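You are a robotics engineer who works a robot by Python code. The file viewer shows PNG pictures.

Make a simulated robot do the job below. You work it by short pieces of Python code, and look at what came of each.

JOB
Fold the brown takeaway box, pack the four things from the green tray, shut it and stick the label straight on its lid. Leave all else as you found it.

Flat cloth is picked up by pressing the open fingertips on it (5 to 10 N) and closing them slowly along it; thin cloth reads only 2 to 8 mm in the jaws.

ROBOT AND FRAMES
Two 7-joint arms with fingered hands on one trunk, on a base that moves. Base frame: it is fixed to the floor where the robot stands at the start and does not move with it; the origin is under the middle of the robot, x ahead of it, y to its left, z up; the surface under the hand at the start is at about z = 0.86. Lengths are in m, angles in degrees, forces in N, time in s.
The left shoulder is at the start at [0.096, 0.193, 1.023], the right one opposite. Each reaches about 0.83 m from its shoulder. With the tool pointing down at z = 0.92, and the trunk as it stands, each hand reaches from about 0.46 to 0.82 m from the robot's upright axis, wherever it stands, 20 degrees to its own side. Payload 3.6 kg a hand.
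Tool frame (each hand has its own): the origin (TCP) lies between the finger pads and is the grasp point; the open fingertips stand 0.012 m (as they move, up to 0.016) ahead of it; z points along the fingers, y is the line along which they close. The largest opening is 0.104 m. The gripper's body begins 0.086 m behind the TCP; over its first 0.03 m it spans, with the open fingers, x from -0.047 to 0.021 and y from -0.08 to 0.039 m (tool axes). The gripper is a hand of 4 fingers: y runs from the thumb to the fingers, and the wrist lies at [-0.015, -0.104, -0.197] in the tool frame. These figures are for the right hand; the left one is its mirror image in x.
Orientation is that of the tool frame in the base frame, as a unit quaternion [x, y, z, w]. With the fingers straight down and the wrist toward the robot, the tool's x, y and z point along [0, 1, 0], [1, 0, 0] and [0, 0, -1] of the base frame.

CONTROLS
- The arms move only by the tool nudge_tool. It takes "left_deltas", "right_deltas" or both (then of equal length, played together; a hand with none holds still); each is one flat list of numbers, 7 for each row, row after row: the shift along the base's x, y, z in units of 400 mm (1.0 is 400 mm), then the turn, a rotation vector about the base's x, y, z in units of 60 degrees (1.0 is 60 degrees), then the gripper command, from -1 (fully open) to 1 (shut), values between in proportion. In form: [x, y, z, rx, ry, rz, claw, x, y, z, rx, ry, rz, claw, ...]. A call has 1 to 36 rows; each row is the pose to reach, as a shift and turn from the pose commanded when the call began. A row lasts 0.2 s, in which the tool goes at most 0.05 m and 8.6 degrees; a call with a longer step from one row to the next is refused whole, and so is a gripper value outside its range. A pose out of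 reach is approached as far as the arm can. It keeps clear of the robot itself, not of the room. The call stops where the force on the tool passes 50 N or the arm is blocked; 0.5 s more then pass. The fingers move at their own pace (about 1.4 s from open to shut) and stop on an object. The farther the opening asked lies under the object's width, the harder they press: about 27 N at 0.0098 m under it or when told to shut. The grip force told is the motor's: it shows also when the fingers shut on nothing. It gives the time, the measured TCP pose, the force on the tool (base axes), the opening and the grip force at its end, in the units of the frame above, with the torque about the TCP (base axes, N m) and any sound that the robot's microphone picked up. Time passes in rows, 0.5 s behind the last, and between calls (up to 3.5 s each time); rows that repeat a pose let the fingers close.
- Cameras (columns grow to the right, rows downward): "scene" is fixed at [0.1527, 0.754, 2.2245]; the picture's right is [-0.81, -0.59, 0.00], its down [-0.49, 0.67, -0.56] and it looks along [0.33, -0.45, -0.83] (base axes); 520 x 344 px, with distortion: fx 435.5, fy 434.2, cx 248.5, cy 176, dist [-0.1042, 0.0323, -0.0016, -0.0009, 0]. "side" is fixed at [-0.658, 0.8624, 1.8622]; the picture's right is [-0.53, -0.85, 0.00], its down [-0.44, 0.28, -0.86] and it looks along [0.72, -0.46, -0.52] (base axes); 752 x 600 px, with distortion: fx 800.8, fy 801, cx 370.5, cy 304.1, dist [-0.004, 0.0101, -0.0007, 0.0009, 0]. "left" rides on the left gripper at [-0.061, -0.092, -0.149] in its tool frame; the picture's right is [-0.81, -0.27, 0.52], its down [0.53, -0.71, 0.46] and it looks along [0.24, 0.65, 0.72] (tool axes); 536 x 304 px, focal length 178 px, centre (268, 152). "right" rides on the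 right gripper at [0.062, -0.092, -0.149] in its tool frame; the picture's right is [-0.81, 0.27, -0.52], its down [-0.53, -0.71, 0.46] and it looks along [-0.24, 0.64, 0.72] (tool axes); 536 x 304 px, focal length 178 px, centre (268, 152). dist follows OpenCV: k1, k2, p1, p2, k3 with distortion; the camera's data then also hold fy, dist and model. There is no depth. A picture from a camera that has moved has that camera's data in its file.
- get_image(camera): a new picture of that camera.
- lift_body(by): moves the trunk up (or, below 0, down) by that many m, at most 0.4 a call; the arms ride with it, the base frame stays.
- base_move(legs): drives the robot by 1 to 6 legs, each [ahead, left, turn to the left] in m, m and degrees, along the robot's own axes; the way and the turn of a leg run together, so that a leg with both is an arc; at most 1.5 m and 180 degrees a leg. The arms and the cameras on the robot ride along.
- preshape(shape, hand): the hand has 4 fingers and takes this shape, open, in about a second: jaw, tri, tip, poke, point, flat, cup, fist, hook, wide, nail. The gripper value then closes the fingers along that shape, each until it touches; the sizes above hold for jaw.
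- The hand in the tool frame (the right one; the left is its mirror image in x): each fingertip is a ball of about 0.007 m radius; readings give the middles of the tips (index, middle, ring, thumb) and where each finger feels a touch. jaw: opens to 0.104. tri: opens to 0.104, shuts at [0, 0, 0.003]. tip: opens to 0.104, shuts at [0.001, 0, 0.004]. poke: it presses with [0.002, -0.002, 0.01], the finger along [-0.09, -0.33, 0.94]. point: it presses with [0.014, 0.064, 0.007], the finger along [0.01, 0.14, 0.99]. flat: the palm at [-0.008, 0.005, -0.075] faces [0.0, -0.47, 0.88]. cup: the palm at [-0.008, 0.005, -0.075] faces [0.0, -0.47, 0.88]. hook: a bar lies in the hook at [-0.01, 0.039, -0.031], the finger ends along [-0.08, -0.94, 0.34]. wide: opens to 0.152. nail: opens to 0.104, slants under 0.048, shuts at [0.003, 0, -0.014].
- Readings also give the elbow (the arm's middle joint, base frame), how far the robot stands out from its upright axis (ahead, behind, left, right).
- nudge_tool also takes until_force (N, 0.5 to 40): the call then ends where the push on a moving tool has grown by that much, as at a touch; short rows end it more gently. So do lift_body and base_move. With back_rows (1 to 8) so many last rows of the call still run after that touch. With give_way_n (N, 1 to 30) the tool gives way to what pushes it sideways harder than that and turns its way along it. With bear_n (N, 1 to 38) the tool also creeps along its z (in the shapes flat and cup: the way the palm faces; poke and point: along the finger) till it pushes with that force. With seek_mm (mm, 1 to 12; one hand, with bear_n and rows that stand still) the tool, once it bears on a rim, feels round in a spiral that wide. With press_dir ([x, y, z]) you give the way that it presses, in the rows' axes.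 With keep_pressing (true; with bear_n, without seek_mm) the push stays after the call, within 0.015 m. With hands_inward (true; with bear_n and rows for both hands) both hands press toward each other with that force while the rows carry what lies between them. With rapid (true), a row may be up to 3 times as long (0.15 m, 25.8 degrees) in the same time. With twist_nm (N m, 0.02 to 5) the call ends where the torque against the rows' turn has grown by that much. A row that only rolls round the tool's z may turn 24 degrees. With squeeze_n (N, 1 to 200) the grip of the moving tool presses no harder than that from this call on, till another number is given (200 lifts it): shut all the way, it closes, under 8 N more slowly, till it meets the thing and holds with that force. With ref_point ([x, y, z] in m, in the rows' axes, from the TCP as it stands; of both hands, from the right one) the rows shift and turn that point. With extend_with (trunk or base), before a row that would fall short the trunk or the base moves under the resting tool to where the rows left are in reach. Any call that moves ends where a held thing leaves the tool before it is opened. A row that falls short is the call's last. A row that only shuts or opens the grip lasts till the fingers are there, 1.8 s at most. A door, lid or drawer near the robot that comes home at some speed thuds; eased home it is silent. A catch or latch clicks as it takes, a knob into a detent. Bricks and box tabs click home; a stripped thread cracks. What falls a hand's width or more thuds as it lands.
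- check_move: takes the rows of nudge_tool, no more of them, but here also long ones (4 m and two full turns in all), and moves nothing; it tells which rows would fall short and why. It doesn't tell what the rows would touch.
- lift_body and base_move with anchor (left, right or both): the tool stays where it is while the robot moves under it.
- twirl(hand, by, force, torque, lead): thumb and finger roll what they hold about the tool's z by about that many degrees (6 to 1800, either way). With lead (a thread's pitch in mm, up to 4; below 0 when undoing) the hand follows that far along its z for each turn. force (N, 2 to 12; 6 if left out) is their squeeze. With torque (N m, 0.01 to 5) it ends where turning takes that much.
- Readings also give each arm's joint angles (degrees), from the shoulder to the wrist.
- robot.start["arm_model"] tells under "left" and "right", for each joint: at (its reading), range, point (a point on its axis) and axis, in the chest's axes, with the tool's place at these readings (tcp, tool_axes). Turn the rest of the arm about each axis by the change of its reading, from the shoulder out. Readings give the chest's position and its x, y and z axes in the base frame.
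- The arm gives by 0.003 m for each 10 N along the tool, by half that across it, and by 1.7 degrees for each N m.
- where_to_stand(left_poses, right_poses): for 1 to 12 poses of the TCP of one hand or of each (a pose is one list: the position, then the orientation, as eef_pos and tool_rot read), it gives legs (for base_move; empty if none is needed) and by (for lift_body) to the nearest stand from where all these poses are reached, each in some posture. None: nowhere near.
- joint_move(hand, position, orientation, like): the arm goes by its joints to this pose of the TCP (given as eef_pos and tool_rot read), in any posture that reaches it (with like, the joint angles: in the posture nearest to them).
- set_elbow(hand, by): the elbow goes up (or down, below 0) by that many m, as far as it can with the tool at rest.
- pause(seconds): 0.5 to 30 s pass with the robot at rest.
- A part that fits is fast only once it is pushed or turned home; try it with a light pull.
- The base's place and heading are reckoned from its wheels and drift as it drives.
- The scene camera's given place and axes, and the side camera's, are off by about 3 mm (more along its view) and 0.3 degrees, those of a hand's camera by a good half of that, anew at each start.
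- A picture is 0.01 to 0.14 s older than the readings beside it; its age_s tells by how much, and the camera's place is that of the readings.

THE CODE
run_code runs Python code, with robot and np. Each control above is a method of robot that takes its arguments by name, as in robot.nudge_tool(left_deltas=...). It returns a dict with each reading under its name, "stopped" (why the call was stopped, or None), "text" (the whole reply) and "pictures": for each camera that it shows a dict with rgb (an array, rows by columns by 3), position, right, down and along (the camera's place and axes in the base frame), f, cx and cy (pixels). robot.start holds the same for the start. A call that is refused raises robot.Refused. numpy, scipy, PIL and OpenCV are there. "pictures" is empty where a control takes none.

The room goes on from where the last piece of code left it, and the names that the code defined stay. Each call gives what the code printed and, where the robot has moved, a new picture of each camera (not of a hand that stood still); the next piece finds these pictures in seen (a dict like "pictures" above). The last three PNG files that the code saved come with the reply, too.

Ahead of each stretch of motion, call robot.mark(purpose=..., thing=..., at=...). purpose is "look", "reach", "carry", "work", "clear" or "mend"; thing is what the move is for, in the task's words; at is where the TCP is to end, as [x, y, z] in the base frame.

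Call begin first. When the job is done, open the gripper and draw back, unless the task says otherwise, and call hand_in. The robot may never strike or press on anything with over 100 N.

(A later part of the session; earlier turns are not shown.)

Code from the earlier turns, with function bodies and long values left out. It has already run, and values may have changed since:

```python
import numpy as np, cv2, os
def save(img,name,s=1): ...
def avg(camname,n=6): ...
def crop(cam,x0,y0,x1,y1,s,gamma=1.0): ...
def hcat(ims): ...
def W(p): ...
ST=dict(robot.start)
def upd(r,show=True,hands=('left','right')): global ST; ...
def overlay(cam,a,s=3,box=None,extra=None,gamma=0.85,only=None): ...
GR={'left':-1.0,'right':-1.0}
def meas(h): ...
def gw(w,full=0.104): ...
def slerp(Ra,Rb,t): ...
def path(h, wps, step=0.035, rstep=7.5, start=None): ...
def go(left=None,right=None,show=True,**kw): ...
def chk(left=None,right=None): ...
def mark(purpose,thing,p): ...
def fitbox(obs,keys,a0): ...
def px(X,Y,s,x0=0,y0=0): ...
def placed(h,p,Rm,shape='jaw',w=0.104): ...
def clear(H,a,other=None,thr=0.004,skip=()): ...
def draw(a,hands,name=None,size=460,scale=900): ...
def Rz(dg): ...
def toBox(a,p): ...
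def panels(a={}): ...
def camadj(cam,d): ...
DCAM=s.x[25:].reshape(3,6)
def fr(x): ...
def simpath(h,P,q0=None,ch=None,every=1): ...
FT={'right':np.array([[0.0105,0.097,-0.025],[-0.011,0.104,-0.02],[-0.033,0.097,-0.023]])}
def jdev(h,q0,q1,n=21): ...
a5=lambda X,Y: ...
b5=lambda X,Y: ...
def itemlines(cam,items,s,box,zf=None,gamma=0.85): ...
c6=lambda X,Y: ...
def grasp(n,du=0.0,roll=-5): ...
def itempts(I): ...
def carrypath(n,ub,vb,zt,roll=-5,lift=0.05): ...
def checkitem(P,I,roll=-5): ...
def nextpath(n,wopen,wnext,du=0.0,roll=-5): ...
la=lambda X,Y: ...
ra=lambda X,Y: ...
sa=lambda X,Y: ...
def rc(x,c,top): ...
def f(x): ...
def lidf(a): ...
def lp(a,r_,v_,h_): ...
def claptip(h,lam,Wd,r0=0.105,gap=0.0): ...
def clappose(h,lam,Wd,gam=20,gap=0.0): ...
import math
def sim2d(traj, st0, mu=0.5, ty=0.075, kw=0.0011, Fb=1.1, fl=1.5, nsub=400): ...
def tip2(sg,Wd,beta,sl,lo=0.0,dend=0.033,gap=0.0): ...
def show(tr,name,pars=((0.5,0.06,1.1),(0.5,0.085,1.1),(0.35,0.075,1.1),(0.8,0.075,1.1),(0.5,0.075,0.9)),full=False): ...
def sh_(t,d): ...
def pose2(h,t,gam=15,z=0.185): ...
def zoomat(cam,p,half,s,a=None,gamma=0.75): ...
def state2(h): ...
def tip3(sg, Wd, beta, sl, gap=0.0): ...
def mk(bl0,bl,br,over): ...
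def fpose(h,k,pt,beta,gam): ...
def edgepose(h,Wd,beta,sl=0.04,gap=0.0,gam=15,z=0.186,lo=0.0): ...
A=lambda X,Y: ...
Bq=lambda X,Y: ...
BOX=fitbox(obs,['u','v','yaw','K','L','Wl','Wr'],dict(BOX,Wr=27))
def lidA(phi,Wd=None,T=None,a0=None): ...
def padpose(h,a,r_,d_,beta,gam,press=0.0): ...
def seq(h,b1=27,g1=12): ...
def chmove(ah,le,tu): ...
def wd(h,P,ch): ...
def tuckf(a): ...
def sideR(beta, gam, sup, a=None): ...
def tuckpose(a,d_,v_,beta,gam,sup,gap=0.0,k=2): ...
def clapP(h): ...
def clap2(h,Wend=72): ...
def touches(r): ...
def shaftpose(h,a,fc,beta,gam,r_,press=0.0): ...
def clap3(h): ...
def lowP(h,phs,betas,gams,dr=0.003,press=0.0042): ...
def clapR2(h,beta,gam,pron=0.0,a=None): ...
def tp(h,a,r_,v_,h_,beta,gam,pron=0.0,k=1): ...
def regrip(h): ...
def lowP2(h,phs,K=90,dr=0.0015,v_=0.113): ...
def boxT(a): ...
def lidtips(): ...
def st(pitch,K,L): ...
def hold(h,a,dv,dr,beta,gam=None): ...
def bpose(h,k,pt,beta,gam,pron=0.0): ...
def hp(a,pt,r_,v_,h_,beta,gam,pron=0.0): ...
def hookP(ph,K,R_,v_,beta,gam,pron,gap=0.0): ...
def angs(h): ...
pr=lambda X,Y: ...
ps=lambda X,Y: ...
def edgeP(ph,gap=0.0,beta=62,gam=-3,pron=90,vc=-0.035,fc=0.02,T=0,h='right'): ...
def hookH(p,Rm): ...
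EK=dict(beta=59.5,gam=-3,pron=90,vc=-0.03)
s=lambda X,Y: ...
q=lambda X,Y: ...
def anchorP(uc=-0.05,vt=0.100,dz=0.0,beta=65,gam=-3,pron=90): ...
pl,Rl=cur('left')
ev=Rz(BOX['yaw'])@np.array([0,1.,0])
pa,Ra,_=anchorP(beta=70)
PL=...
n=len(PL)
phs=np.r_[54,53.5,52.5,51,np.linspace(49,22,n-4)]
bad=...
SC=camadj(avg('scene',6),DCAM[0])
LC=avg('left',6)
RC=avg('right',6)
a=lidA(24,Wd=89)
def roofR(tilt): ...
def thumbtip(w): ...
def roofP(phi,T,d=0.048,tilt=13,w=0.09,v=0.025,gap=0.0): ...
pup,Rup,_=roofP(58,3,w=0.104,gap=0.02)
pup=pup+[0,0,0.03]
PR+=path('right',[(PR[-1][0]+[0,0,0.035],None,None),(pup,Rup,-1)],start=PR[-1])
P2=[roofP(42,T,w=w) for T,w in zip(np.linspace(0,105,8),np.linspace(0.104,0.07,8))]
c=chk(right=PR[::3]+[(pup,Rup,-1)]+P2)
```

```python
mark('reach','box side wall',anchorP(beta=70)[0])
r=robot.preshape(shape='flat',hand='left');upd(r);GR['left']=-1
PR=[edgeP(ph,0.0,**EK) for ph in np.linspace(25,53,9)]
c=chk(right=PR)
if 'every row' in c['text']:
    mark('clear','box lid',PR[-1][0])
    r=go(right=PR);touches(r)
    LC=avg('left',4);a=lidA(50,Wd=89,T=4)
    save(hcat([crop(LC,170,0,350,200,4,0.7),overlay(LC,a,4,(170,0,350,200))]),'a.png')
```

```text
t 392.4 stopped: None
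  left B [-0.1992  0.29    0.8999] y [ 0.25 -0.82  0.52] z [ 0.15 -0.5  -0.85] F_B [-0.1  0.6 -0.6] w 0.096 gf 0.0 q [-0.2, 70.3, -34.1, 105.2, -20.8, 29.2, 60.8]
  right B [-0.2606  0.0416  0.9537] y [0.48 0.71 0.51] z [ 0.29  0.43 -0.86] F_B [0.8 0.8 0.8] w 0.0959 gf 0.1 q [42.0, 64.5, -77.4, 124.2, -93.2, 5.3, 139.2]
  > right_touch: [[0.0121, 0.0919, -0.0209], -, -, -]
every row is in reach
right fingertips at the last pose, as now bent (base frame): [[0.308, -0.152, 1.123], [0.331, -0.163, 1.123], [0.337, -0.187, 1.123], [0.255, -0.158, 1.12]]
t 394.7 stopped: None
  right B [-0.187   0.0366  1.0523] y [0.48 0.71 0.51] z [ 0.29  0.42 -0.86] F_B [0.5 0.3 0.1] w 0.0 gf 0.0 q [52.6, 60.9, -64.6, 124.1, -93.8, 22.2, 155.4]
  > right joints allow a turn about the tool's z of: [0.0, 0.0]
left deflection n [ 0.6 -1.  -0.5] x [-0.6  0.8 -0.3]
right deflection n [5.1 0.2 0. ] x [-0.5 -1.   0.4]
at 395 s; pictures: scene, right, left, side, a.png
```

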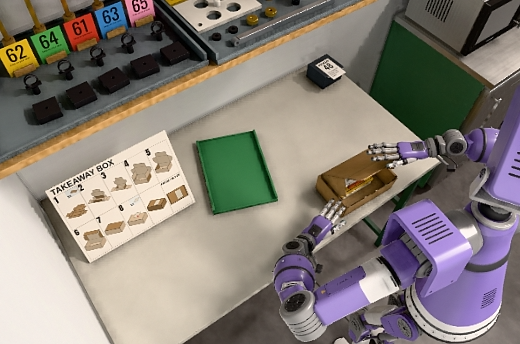

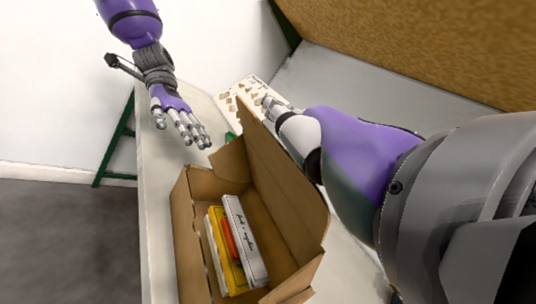

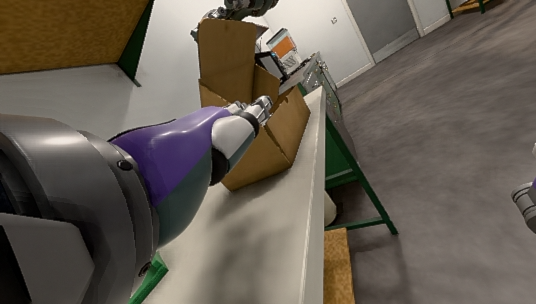

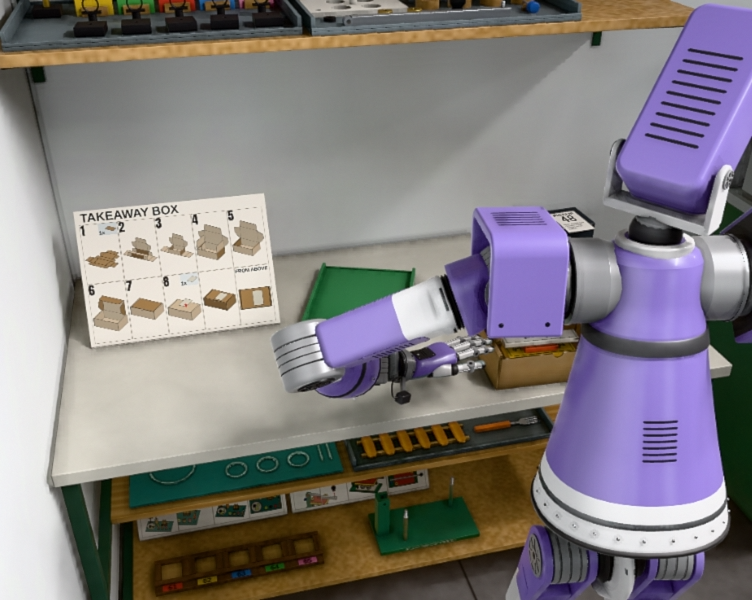

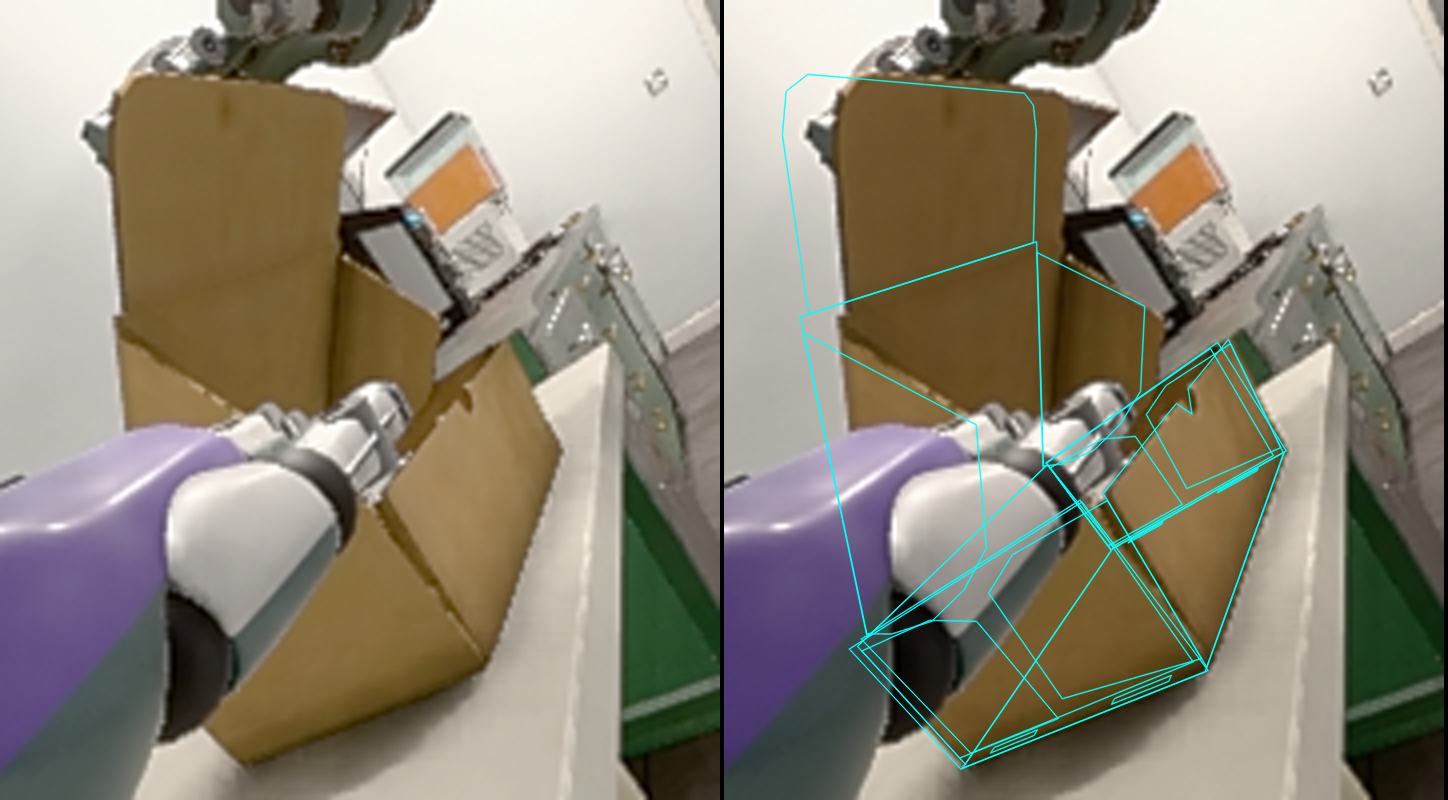

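```python
S59=dict(seen);RC=avg('right',4);SC=camadj(avg('scene',6),DCAM[0])
save(crop(RC,150,84,370,304,5,0.75),'a.png')
save(crop(SC,300,135,405,225,11,0.75),'b.png')
```

```text
at 395 s; pictures: a.png, b.png
```

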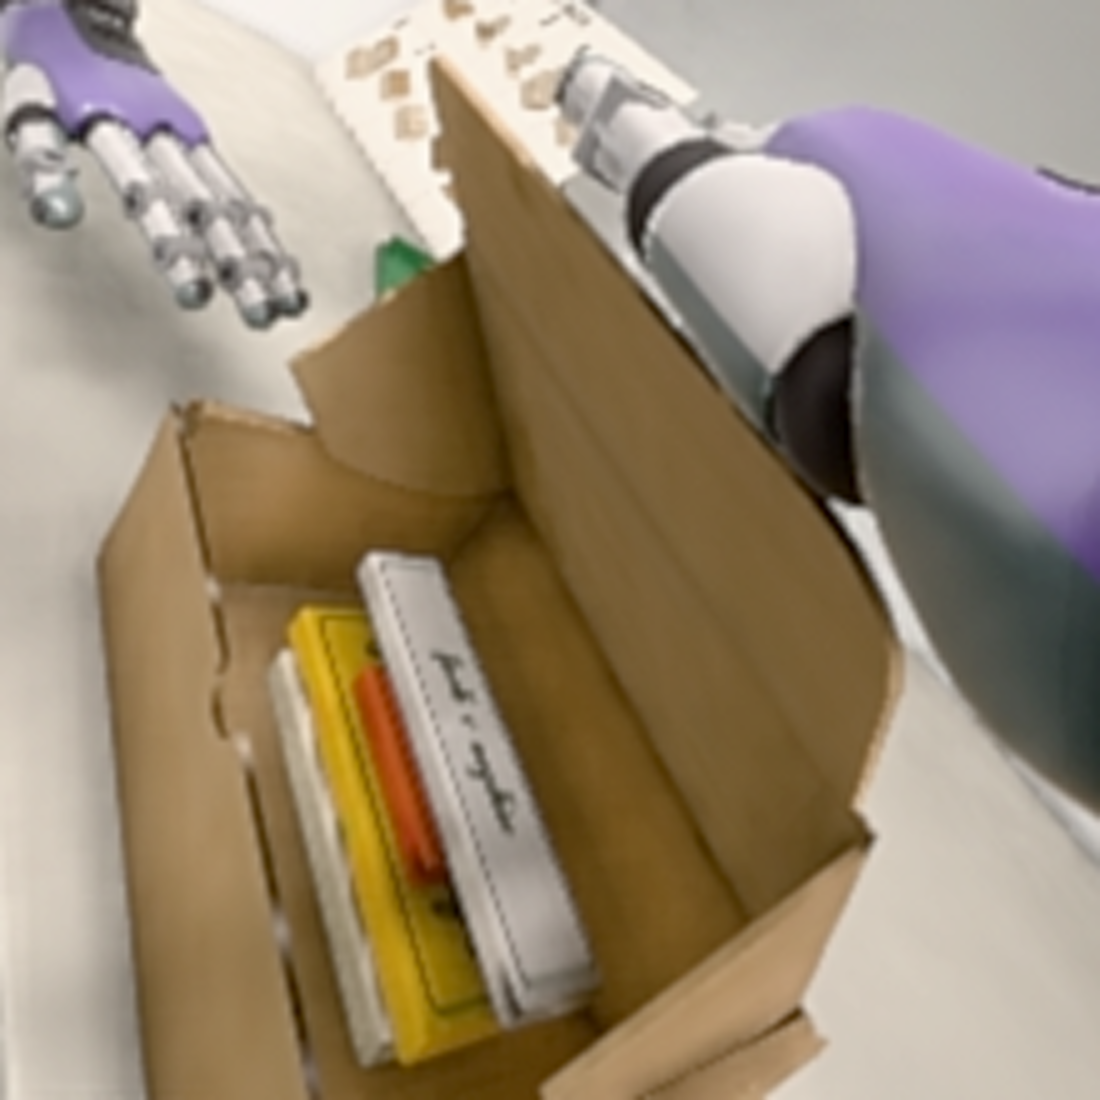

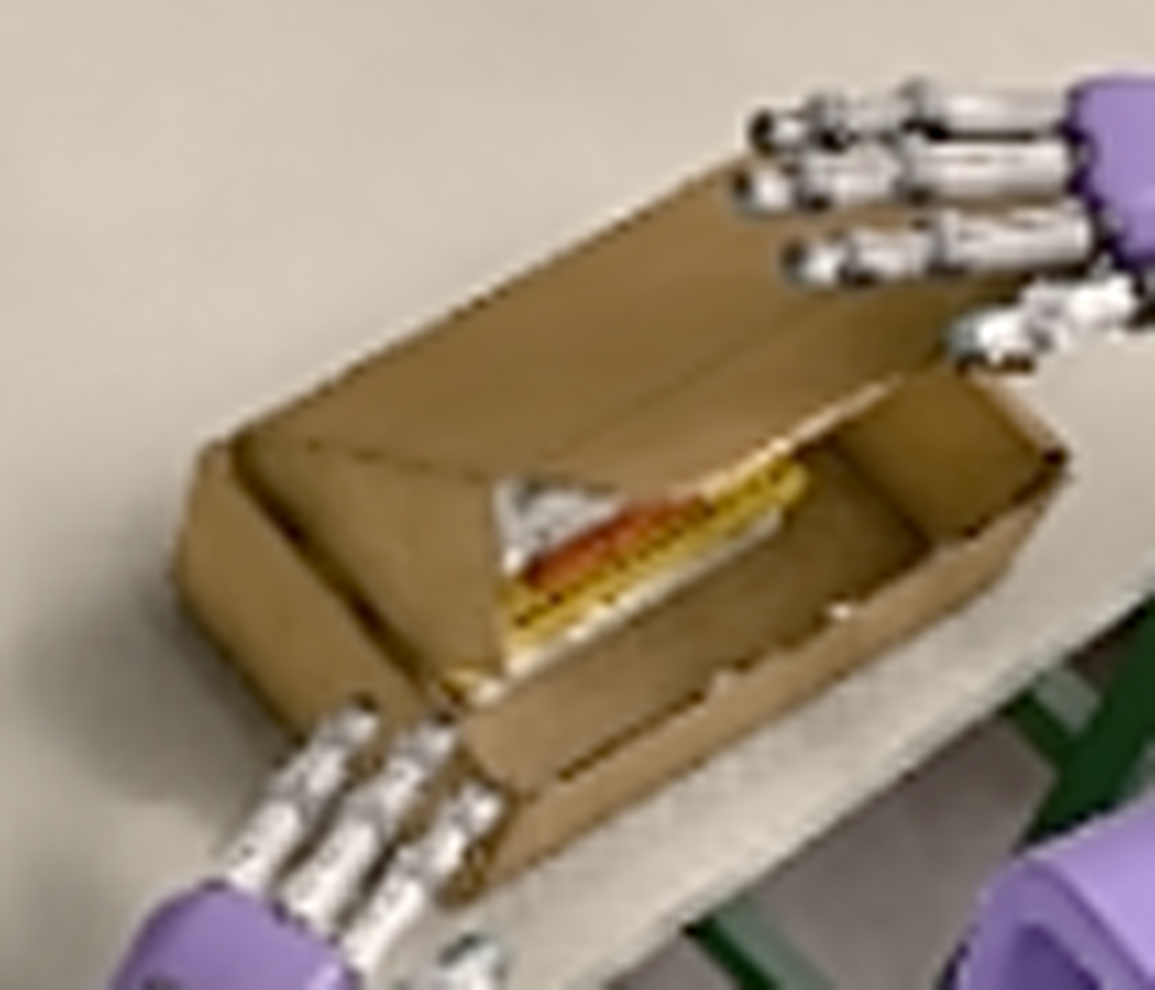

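```python
s=lambda X,Y:px(X,Y,11,300,135);q=lambda X,Y:px(X,Y,5,150,84);l=lambda X,Y:px(X,Y,4,170,0)
obs=[(SC,'floor',(0.078,0.121),s(168,572)),(SC,'floor',(-0.078,0.121),s(452,903)),(SC,'floor',(-0.078,-0.121),s(997,580)),(SC,'F',(-0.158,-0.118),s(1066,470)),(SC,'K',(0.158,0.118),s(205,442)),(SC,'Wl',(0.277,0.181),s(506,665)),
(RC,'L',(0.308,-0.11),q(874,836)),(RC,'L',(0.158,0.11),q(513,492)),(RC,'Wl',(0.277,0.181),q(290,364)),(RC,'floor',(-0.078,0.121),q(98,560)),(RC,'F',(-0.158,0.118),q(174,406)),(RC,'Wr',(0.277,-0.181),q(542,1090)),(RC,'L',(0.308,0.11),q(463,248)),
(LC,'L',(0.308,0.11),l(115,318)),(LC,'L',(0.308,-0.11),l(343,255)),(LC,'Wr',(0.277,-0.181),l(440,318)),(LC,'floor',(-0.078,0.121),l(486,665)),(LC,'floor',(-0.078,-0.121),l(562,450)),(LC,'floor',(0.078,0.121),l(246,766)),(LC,'F',(-0.158,0.118),l(385,498)),(LC,'F',(-0.158,-0.118),l(508,342))]
a=fitbox(obs,['u','v','yaw','K','L','Wr','Wl','F'],BOX);phi0=180-a['K']-a['L'];print(phi0)
BOX.update(a);BOX['T']=3
print(np.array([toBox(BOX,p) for p in panels(BOX)['Wl']]).round(4))
print(np.array([toBox(BOX,p) for p in panels(BOX)['F']]).round(4))
p,Rm=meas('left');print([toBox(BOX,p+Rm@np.array(x)).round(4) for x in ST['left_fingertips']])
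tips=[W(p+Rm@np.array(x)) for x in ST['left_fingertips']]
save(overlay(RC,BOX,5,(140,84,370,304),extra=[p+Rm@np.array(x) for x in ST['left_fingertips']]),'a.png')
save(overlay(LC,BOX,5,(170,0,350,200)),'b.png')
```

```text
{'u': -0.1103, 'v': 0.0703, 'yaw': -3.4745, 'K': 90.6009, 'L': 46.2036, 'Wr': 90.3246, 'Wl': 89.1122, 'F': 83.5251} res [ 0.2  0.4  0.5  1.2  0.3  0.4  1.1  0.2  1.   0.   0.6  1.7  0.4  1.8  2.3 -1.5  0.5  0.1  0.6 -1.3  0.8 -1.5  1.1 -0.3  0.  -3.9  1.1  1.  -0.5 -2.6  0.5
  1.4  0.3  1.1  0.4  0.  -2.   0.7 -0.6 -1.6 -0.5 -1. ]
43.19549525050226
[[ 0.0742  0.11    0.0829]
 [ 0.061   0.1102  0.0747]
 [ 0.0344  0.1106  0.0668]
 [ 0.0053  0.1109  0.068 ]
 [-0.0211  0.1111  0.0749]
 [-0.0597  0.1111  0.1112]
 [-0.0293  0.11    0.1801]]
[[-0.0765 -0.118   0.    ]
 [-0.0765  0.118   0.    ]
 [-0.0857  0.118   0.081 ]
 [-0.0857  0.012   0.081 ]
 [-0.0846 -0.      0.071 ]
 [-0.0857 -0.012   0.081 ]
 [-0.0857 -0.118   0.081 ]]
[array([-0.0894,  0.144 ,  0.1104]), array([-0.0641,  0.1432,  0.1121]), array([-0.0464,  0.1583,  0.1114]), array([-0.131 ,  0.1767,  0.1096])]
at 395 s; pictures: a.png, b.png
```

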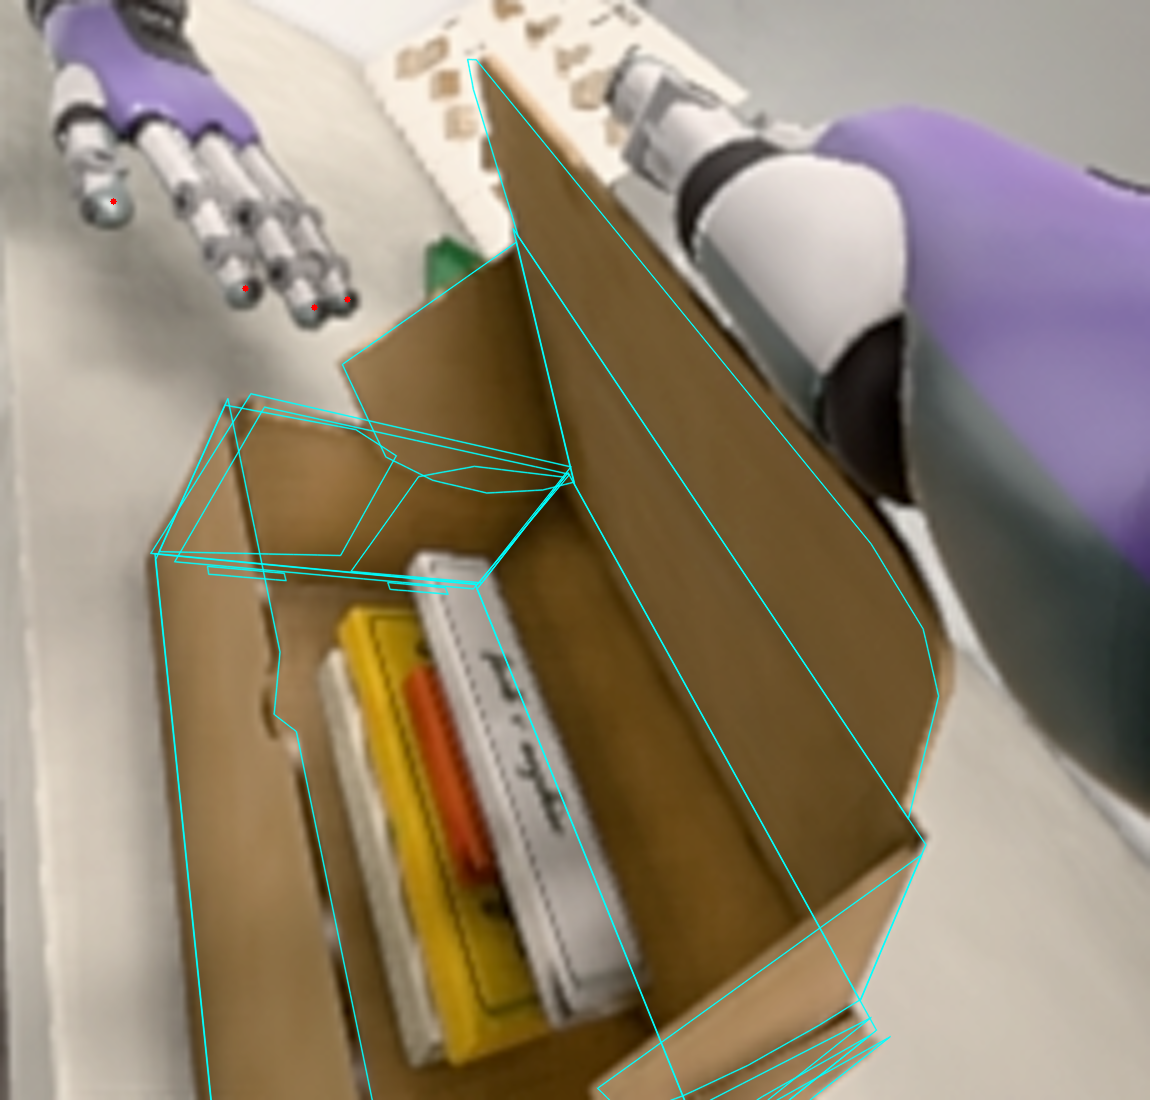

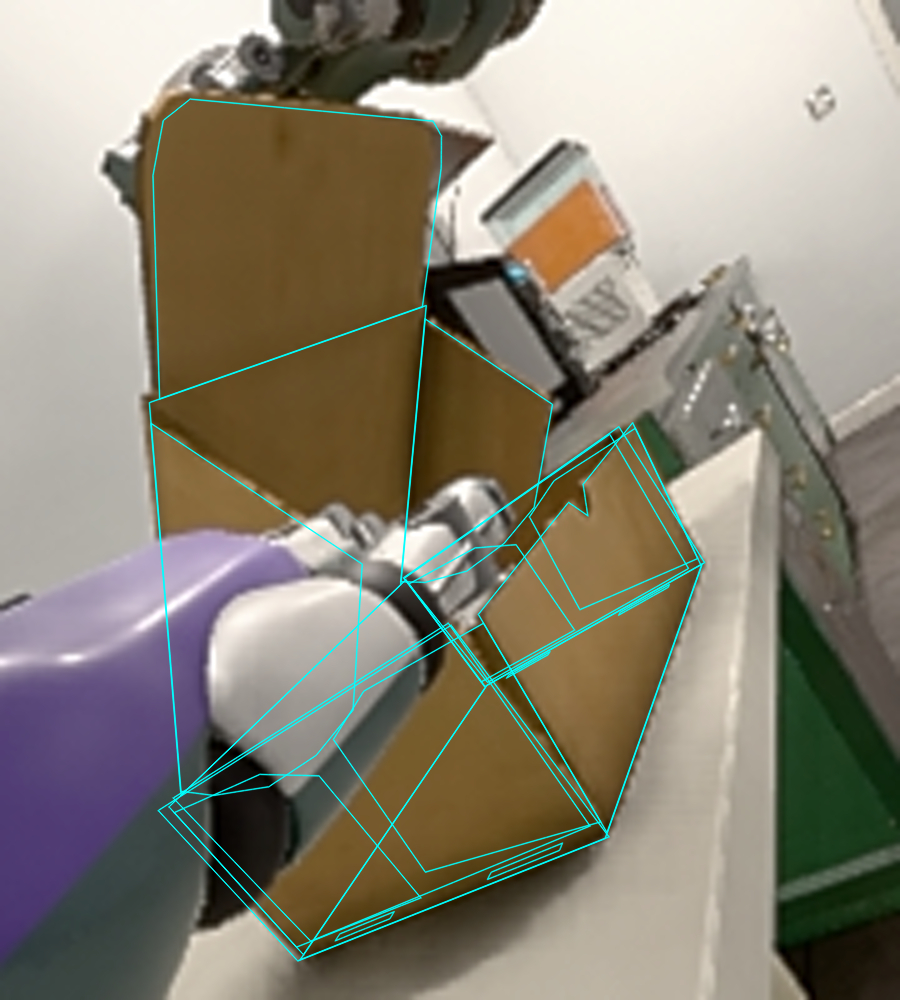

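```python
BOX['T']=1
for tilt in (13,22,30):
    pup,Rup,_=roofP(43.2,1,w=0.104,gap=0.02,tilt=tilt);pup=pup+[0,0,0.012]
    PR=path('right',[(pup,Rup,-1)])
    print('tilt',tilt,pup,len(PR),[clear(placed('right',p,Rm,'flat',0.104),BOX,thr=0.008) for p,Rm,g in PR],clear(placed('right',pup,Rup,'jaw',0.104),BOX,thr=0.012))
    P2=[roofP(42,T,w=w,tilt=t) for T,w,t in zip(np.linspace(0,105,10),np.linspace(0.104,0.07,10),np.linspace(tilt,13,10))]
    P3=[roofP(ph,105,w=0.07,tilt=13-(42-ph)) for ph in (38,34,30,26,23)]
    c=chk(right=PR+P2+P3)
print(robot.start['arm_model']['right'])
```

```text
tilt 13 [-0.1013  0.0948  1.1251] 9 [[], [], [], [], [], [], [], [], []] []
every row is in reach
right fingertips at the last pose, as now bent (base frame): [[0.415, -0.184, 0.965], [0.418, -0.209, 0.962], [0.402, -0.227, 0.968], [0.393, -0.144, 0.994]]
tilt 22 [-0.1044  0.095   1.134 ] 9 [[], [], [], [], [], [], [], [], []] []
every row is in reach
right fingertips at the last pose, as now bent (base frame): [[0.415, -0.184, 0.965], [0.418, -0.209, 0.962], [0.402, -0.227, 0.968], [0.393, -0.144, 0.994]]
tilt 30 [-0.1083  0.0952  1.1414] 8 [[], [], [], [], [], [], [], []] []
every row is in reach
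right fingertips at the last pose, as now bent (base frame): [[0.415, -0.184, 0.965], [0.418, -0.209, 0.962], [0.402, -0.227, 0.968], [0.393, -0.144, 0.994]]
{'at': [9.35, 70.58, 89.47, 126.87, 97.88, -113.88, 19.15], 'range': [[-66.0, 170.0], [-23.0, 147.0], [-147.0, 147.0], [2.0, 144.0], [-164.0, 164.0], [-115.0, 115.0], [-172.0, 172.0]], 'point': [[0.02, -0.1246, 0.0], [0.02, -0.1926, 0.0], [0.0251, -0.2809, -0.0307], [0.0327, -0.4966, -0.0752], [0.0178, -0.4967, 0.0203], [-0.0111, -0.438, 0.2049], [0.0417, -0.4379, 0.1895]], 'axis': [[0.0, -1.0, 0.0], [-0.9867, 0.0, -0.1625], [0.054, -0.9431, -0.3281], [-0.9881, -0.0031, -0.1538], [-0.1477, 0.2999, 0.9425], [0.0927, -0.9445, 0.3151], [0.9601, 0.001, -0.2795]], 'slides': [False, False, False, False, False, False, False], 'tcp': [0.1906, -0.4228, 0.1094], 'tool_axes': [[-0.0011, 1.0, -0.0001], [0.801, 0.001, 0.5986], [0.5986, 0.0005, -0.801]]}
at 395 s; pictures: scene, side
```

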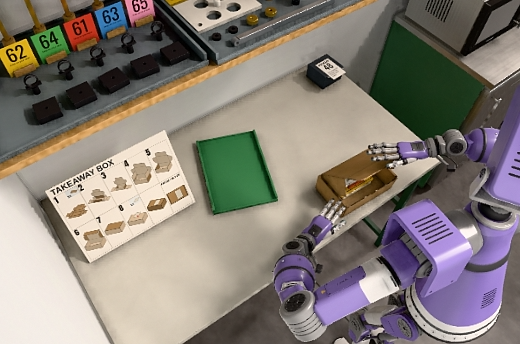

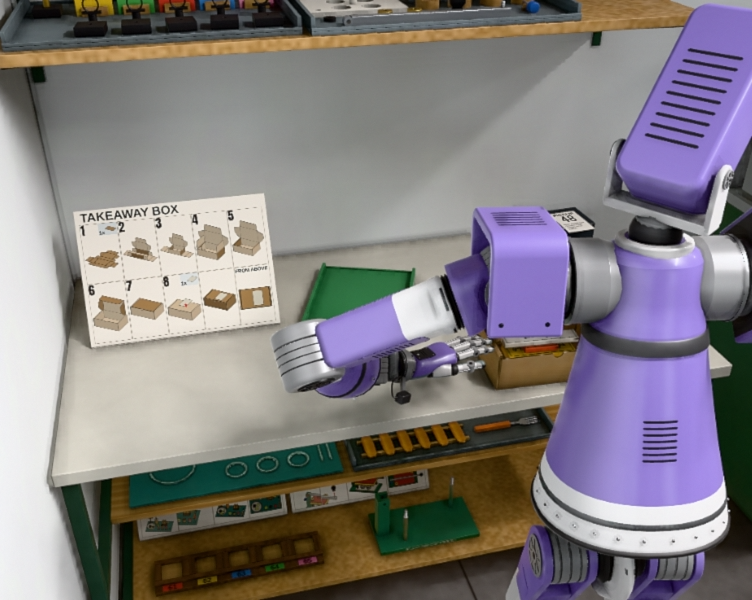

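```python
pup,Rup,_=roofP(43.2,1,w=0.104,gap=0.02,tilt=13);pup=pup+[0,0,0.012]
PR=path('right',[(pup,Rup,-1)])
PL=path('left',[anchorP(uc=-0.064,vt=0.128,dz=0.006,beta=70),anchorP(uc=-0.062,vt=0.103,dz=0.003,beta=70)+(0.01,),anchorP(uc=-0.0545,vt=0.099,dz=0.002,beta=70)+(0.005,)],step=0.015)
for p,Rm,g in PL: print(toBox(BOX,p+Rm@FT['left'][2]).round(4),clear(placed('left',p,Rm,'flat',0.104),BOX,thr=0.002))
c=chk(left=PL,right=PR)
if 'every row' in c['text']:
    mark('reach','box side wall and tuck flap',PL[-1][0])
    r=go(left=PL,right=PR);touches(r)
    r=robot.preshape(shape='jaw',hand='right');upd(r);GR['right']=-1
    print(ST['right_fingertips'])
    for h in('left','right'):
        p,Rm=meas(h);print(h,[toBox(BOX,p+Rm@np.array(x)).round(4).tolist() for x in ST[h+'_fingertips']])
```

```text
[-0.0527  0.1492  0.1073] []
[-0.0613  0.1386  0.1027] []
[-0.0698  0.128   0.098 ] []
[-0.0661  0.1197  0.097 ] []
[-0.0624  0.1113  0.096 ] []
[-0.0587  0.103   0.095 ] []
[-0.0542  0.101   0.0945] ['ring-Ol 2']
[-0.0498  0.099   0.094 ] ['ring-Wl 0', 'ring-Ol 2']
every row is in reach
left fingertips at the last pose, as now bent (base frame): [[0.287, -0.084, 0.954], [0.31, -0.095, 0.955], [0.332, -0.087, 0.955], [0.26, -0.038, 0.953]]
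right fingertips at the last pose, as now bent (base frame): [[0.446, -0.196, 1.165], [0.449, -0.221, 1.165], [0.432, -0.238, 1.168], [0.417, -0.154, 1.18]]
t 399.7 stopped: None
  left B [-0.2071  0.2274  0.8841] y [ 0.25 -0.82  0.52] z [ 0.15 -0.5  -0.85] F_B [ 0.3 -0.  -0.3] w 0.096 gf 0.3 q [9.6, 63.8, -46.1, 107.5, -28.9, 19.7, 66.0]
  right B [-0.1014  0.0956  1.123 ] y [ 0.97 -0.07  0.22] z [ 0.22 -0.02 -0.97] F_B [ 0.5  0.3 -1.1] w 0.0 gf 0.1 q [108.0, 21.6, -102.3, 119.9, 42.6, -81.6, 98.3]
  > left joints allow a turn about the tool's z of: [230.0, -160.0]
  > right joints allow a turn about the tool's z of: [90.0, -60.0]
left deflection n [ 0.6 -1.  -0.5] x [-0.6  0.8 -0.3]
right deflection n [5.1 0.2 0. ] x [-0.5 -1.   0.4]
t 400.6 stopped: None
  left B [-0.2072  0.2275  0.8841] y [ 0.25 -0.82  0.52] z [ 0.15 -0.5  -0.85] F_B [-0.3  0.3 -0.4] w 0.096 gf 0.1 q [9.5, 63.8, -46.1, 107.5, -28.9, 19.7, 66.0]
  right B [-0.1014  0.0957  1.1226] y [ 0.97 -0.06  0.22] z [ 0.22 -0.02 -0.97] F_B [-0.  -0.3 -0.4] w 0.0971 gf 0.1 q [107.9, 21.7, -102.3, 119.9, 42.5, -81.4, 98.2]
[[0.0065, 0.0621, 0.0016], [-0.011, 0.0594, 0.0041], [-0.0271, 0.0634, -0.001], [0.01, -0.0522, 0.004]]
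left [[-0.0934, 0.0813, 0.0946], [-0.0681, 0.0805, 0.0963], [-0.0504, 0.0956, 0.0956], [-0.135, 0.114, 0.0938]]
right [[0.0683, 0.0321, 0.2744], [0.0661, 0.0146, 0.2714], [0.0688, -0.0015, 0.2772], [-0.0426, 0.0361, 0.2465]]
at 401 s; pictures: scene, right, left, side
```

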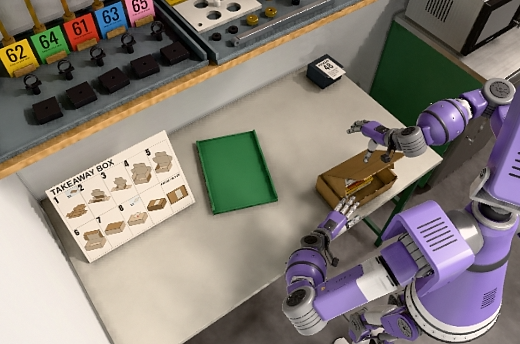

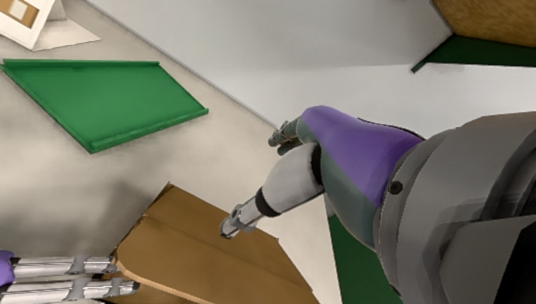

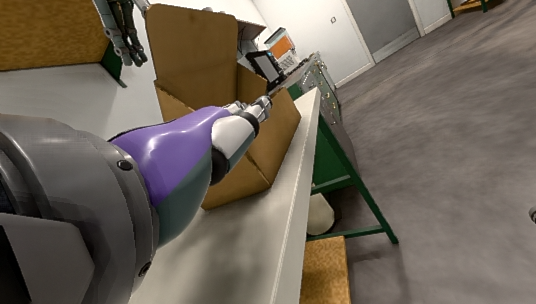

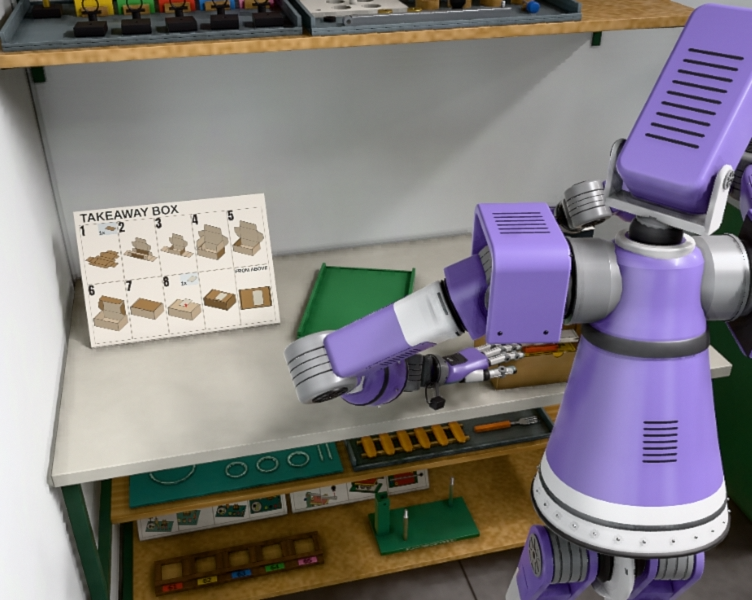

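```python
PL=[anchorP(uc=-0.0545,vt=0.101,dz=z,beta=70) for z in (-0.001,-0.004,-0.007,-0.010,-0.013)]
mark('work','box side wall',PL[-1][0])
r=go(left=PL,until_force=9);touches(r)
for h in('left','right'):
    p,Rm=meas(h);print(h,[toBox(BOX,p+Rm@np.array(x)).round(4).tolist() for x in ST[h+'_fingertips']])
print(ST['right_fingertips'])
RC=avg('right',3);LC=avg('left',3)
save(hcat([crop(RC,60,170,260,304,4,0.7),overlay(RC,BOX,4,(60,170,260,304))]),'a.png')
save(hcat([crop(LC,130,0,330,220,4,0.7),overlay(LC,BOX,4,(130,0,330,220))]),'b.png')
```

```text
t 402.2 stopped: None
  left B [-0.2076  0.2301  0.8703] y [ 0.24 -0.81  0.53] z [ 0.16 -0.51 -0.85] F_B [-0.6  0.   3.1] w 0.096 gf 0.0 q [8.1, 61.6, -44.8, 104.4, -28.4, 21.9, 63.4]
  > left_touch: [-, -, [0.0316, 0.0852, -0.035], -]
  > left joints allow a turn about the tool's z of: [230.0, -170.0]
left 2 f 0.0587 n -0.0710 r,v,h [ 0.1004  0.1137 -0.0898] box [-0.059   0.1137  0.0848]
left deflection n [ 0.6 -1.  -3.6] x [-0.6  0.8 -1.7]
left [[-0.0948, 0.0843, 0.0814], [-0.0695, 0.0833, 0.0832], [-0.053, 0.0978, 0.0857], [-0.1363, 0.1172, 0.08]]
right [[0.0654, 0.0314, 0.2738], [0.0658, 0.0144, 0.2719], [0.0655, -0.002, 0.2758], [-0.0505, 0.0255, 0.2473]]
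[[0.0059, 0.0592, 0.0015], [-0.0111, 0.0593, 0.0035], [-0.0275, 0.0599, -0.0003], [-0.0006, -0.0596, 0.0015]]
at 402 s; pictures: scene, left, side, a.png, b.png
```

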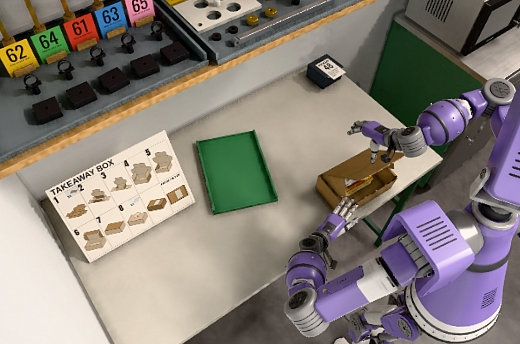

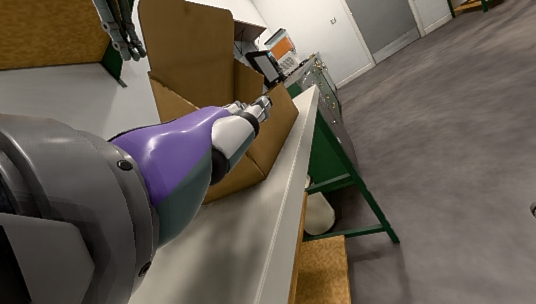

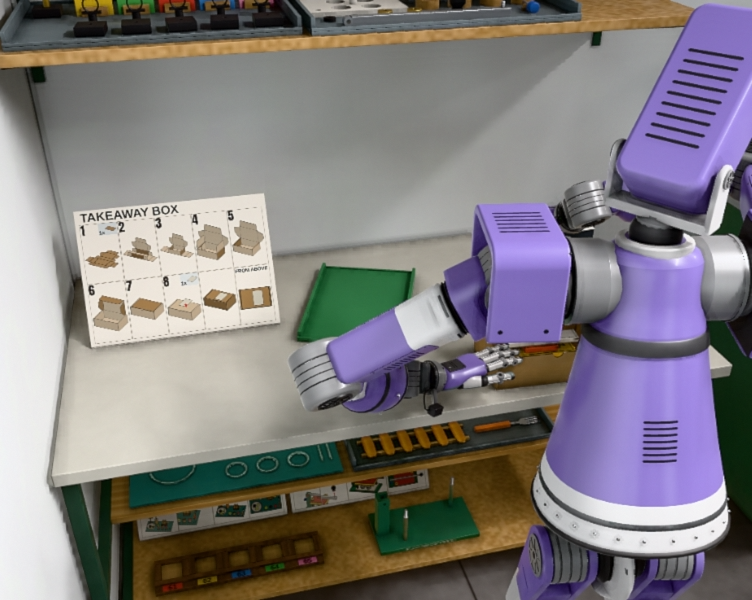

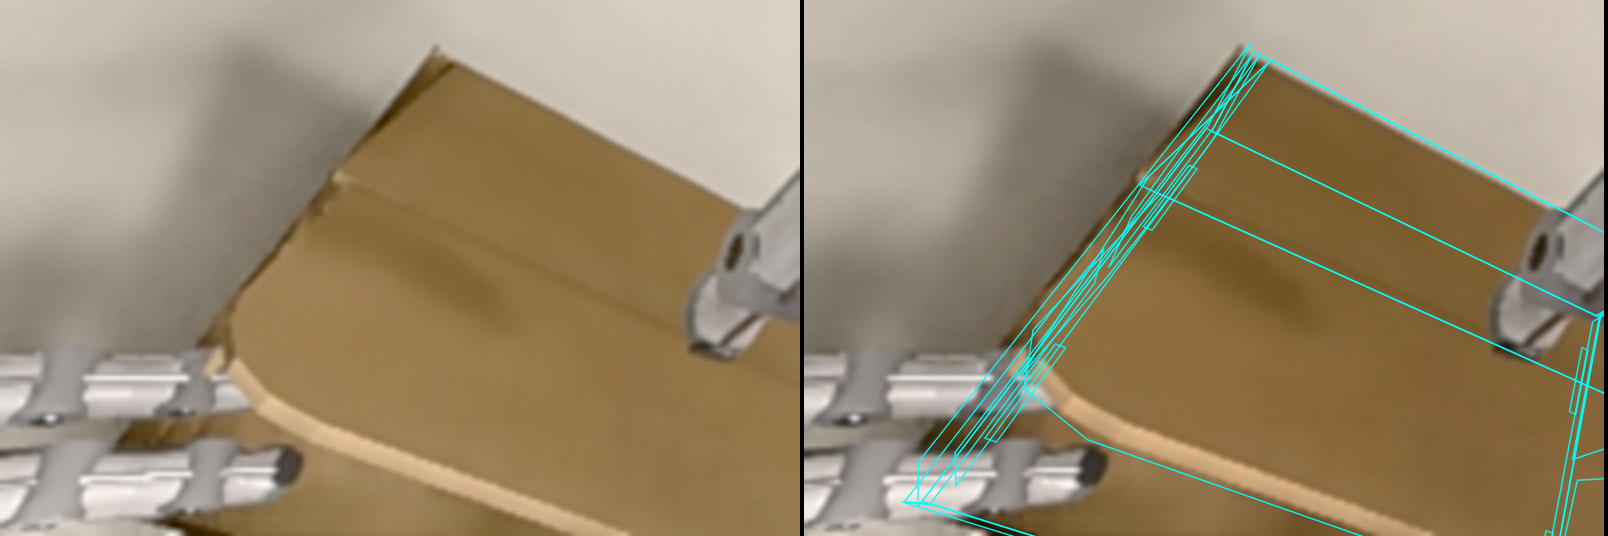

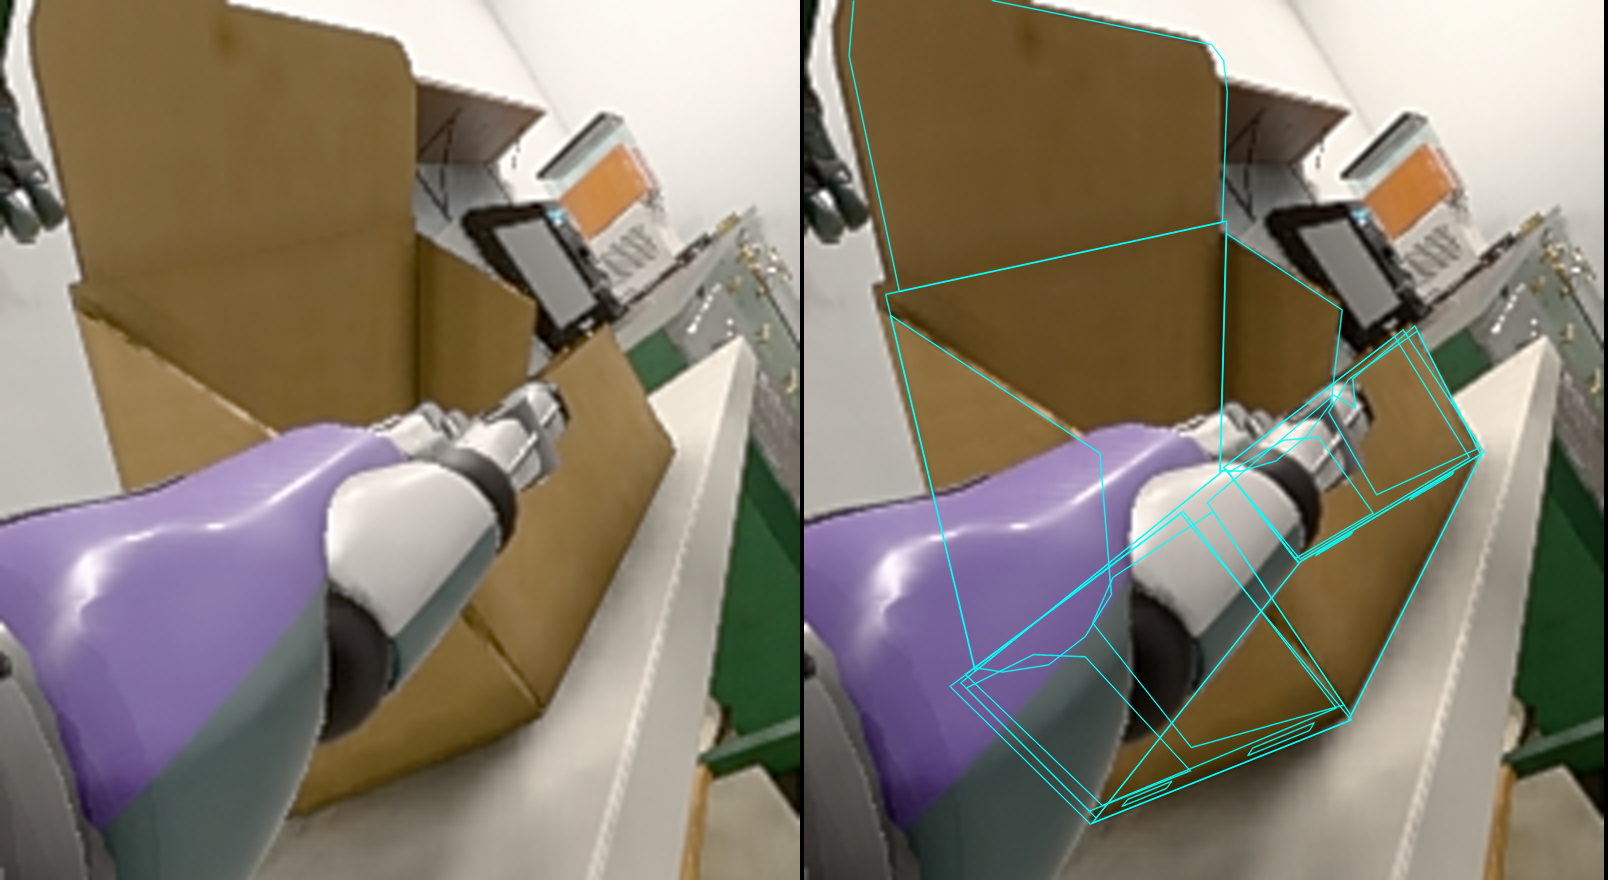

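```python
PL=[anchorP(uc=u,vt=0.101,dz=z,beta=70) for u,z in ((-0.0525,-0.014),(-0.051,-0.016),(-0.050,-0.019),(-0.050,-0.022))]
r=go(left=PL,until_force=7);touches(r)
p,Rm=meas('left');print([toBox(BOX,p+Rm@np.array(x)).round(4).tolist() for x in ST['left_fingertips']])
RC=avg('right',3)
save(hcat([crop(RC,60,170,260,304,4,0.7),overlay(RC,BOX,4,(60,170,260,304))]),'a.png')
```

```text
t 406.0 stopped: stopped in row 4 (left hand): the force on the tool changed by as much as was asked; the commanded pose now lies on the row's line, as far along as the tool got
  left B [-0.2029  0.2292  0.8713] y [ 0.21 -0.8   0.56] z [ 0.18 -0.53 -0.83] F_B [-2.3 -0.3  7.5] w 0.096 gf 0.1 q [6.9, 59.8, -42.3, 102.6, -27.4, 24.8, 60.2]
  > left_touch: [-, -, [0.0315, 0.0818, -0.0315], -]
  > left joints allow a turn about the tool's z of: [220.0, -150.0]
  > stopped in row 4 (left hand): the force on the tool changed by as much as was asked; the commanded pose now lies on the row's line, as far along as the tool got
left 2 f 0.0573 n -0.0663 r,v,h [ 0.0986  0.1155 -0.0897] box [-0.0576  0.1155  0.0836]
left deflection n [ 0.6 -0.4  3.1] x [-0.6 -0.7 -1.7]
[[-0.0933, 0.0855, 0.0845], [-0.0692, 0.0829, 0.0867], [-0.0517, 0.0999, 0.0832], [-0.1343, 0.1187, 0.0809]]
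at 406 s; pictures: scene, left, side, a.png
```

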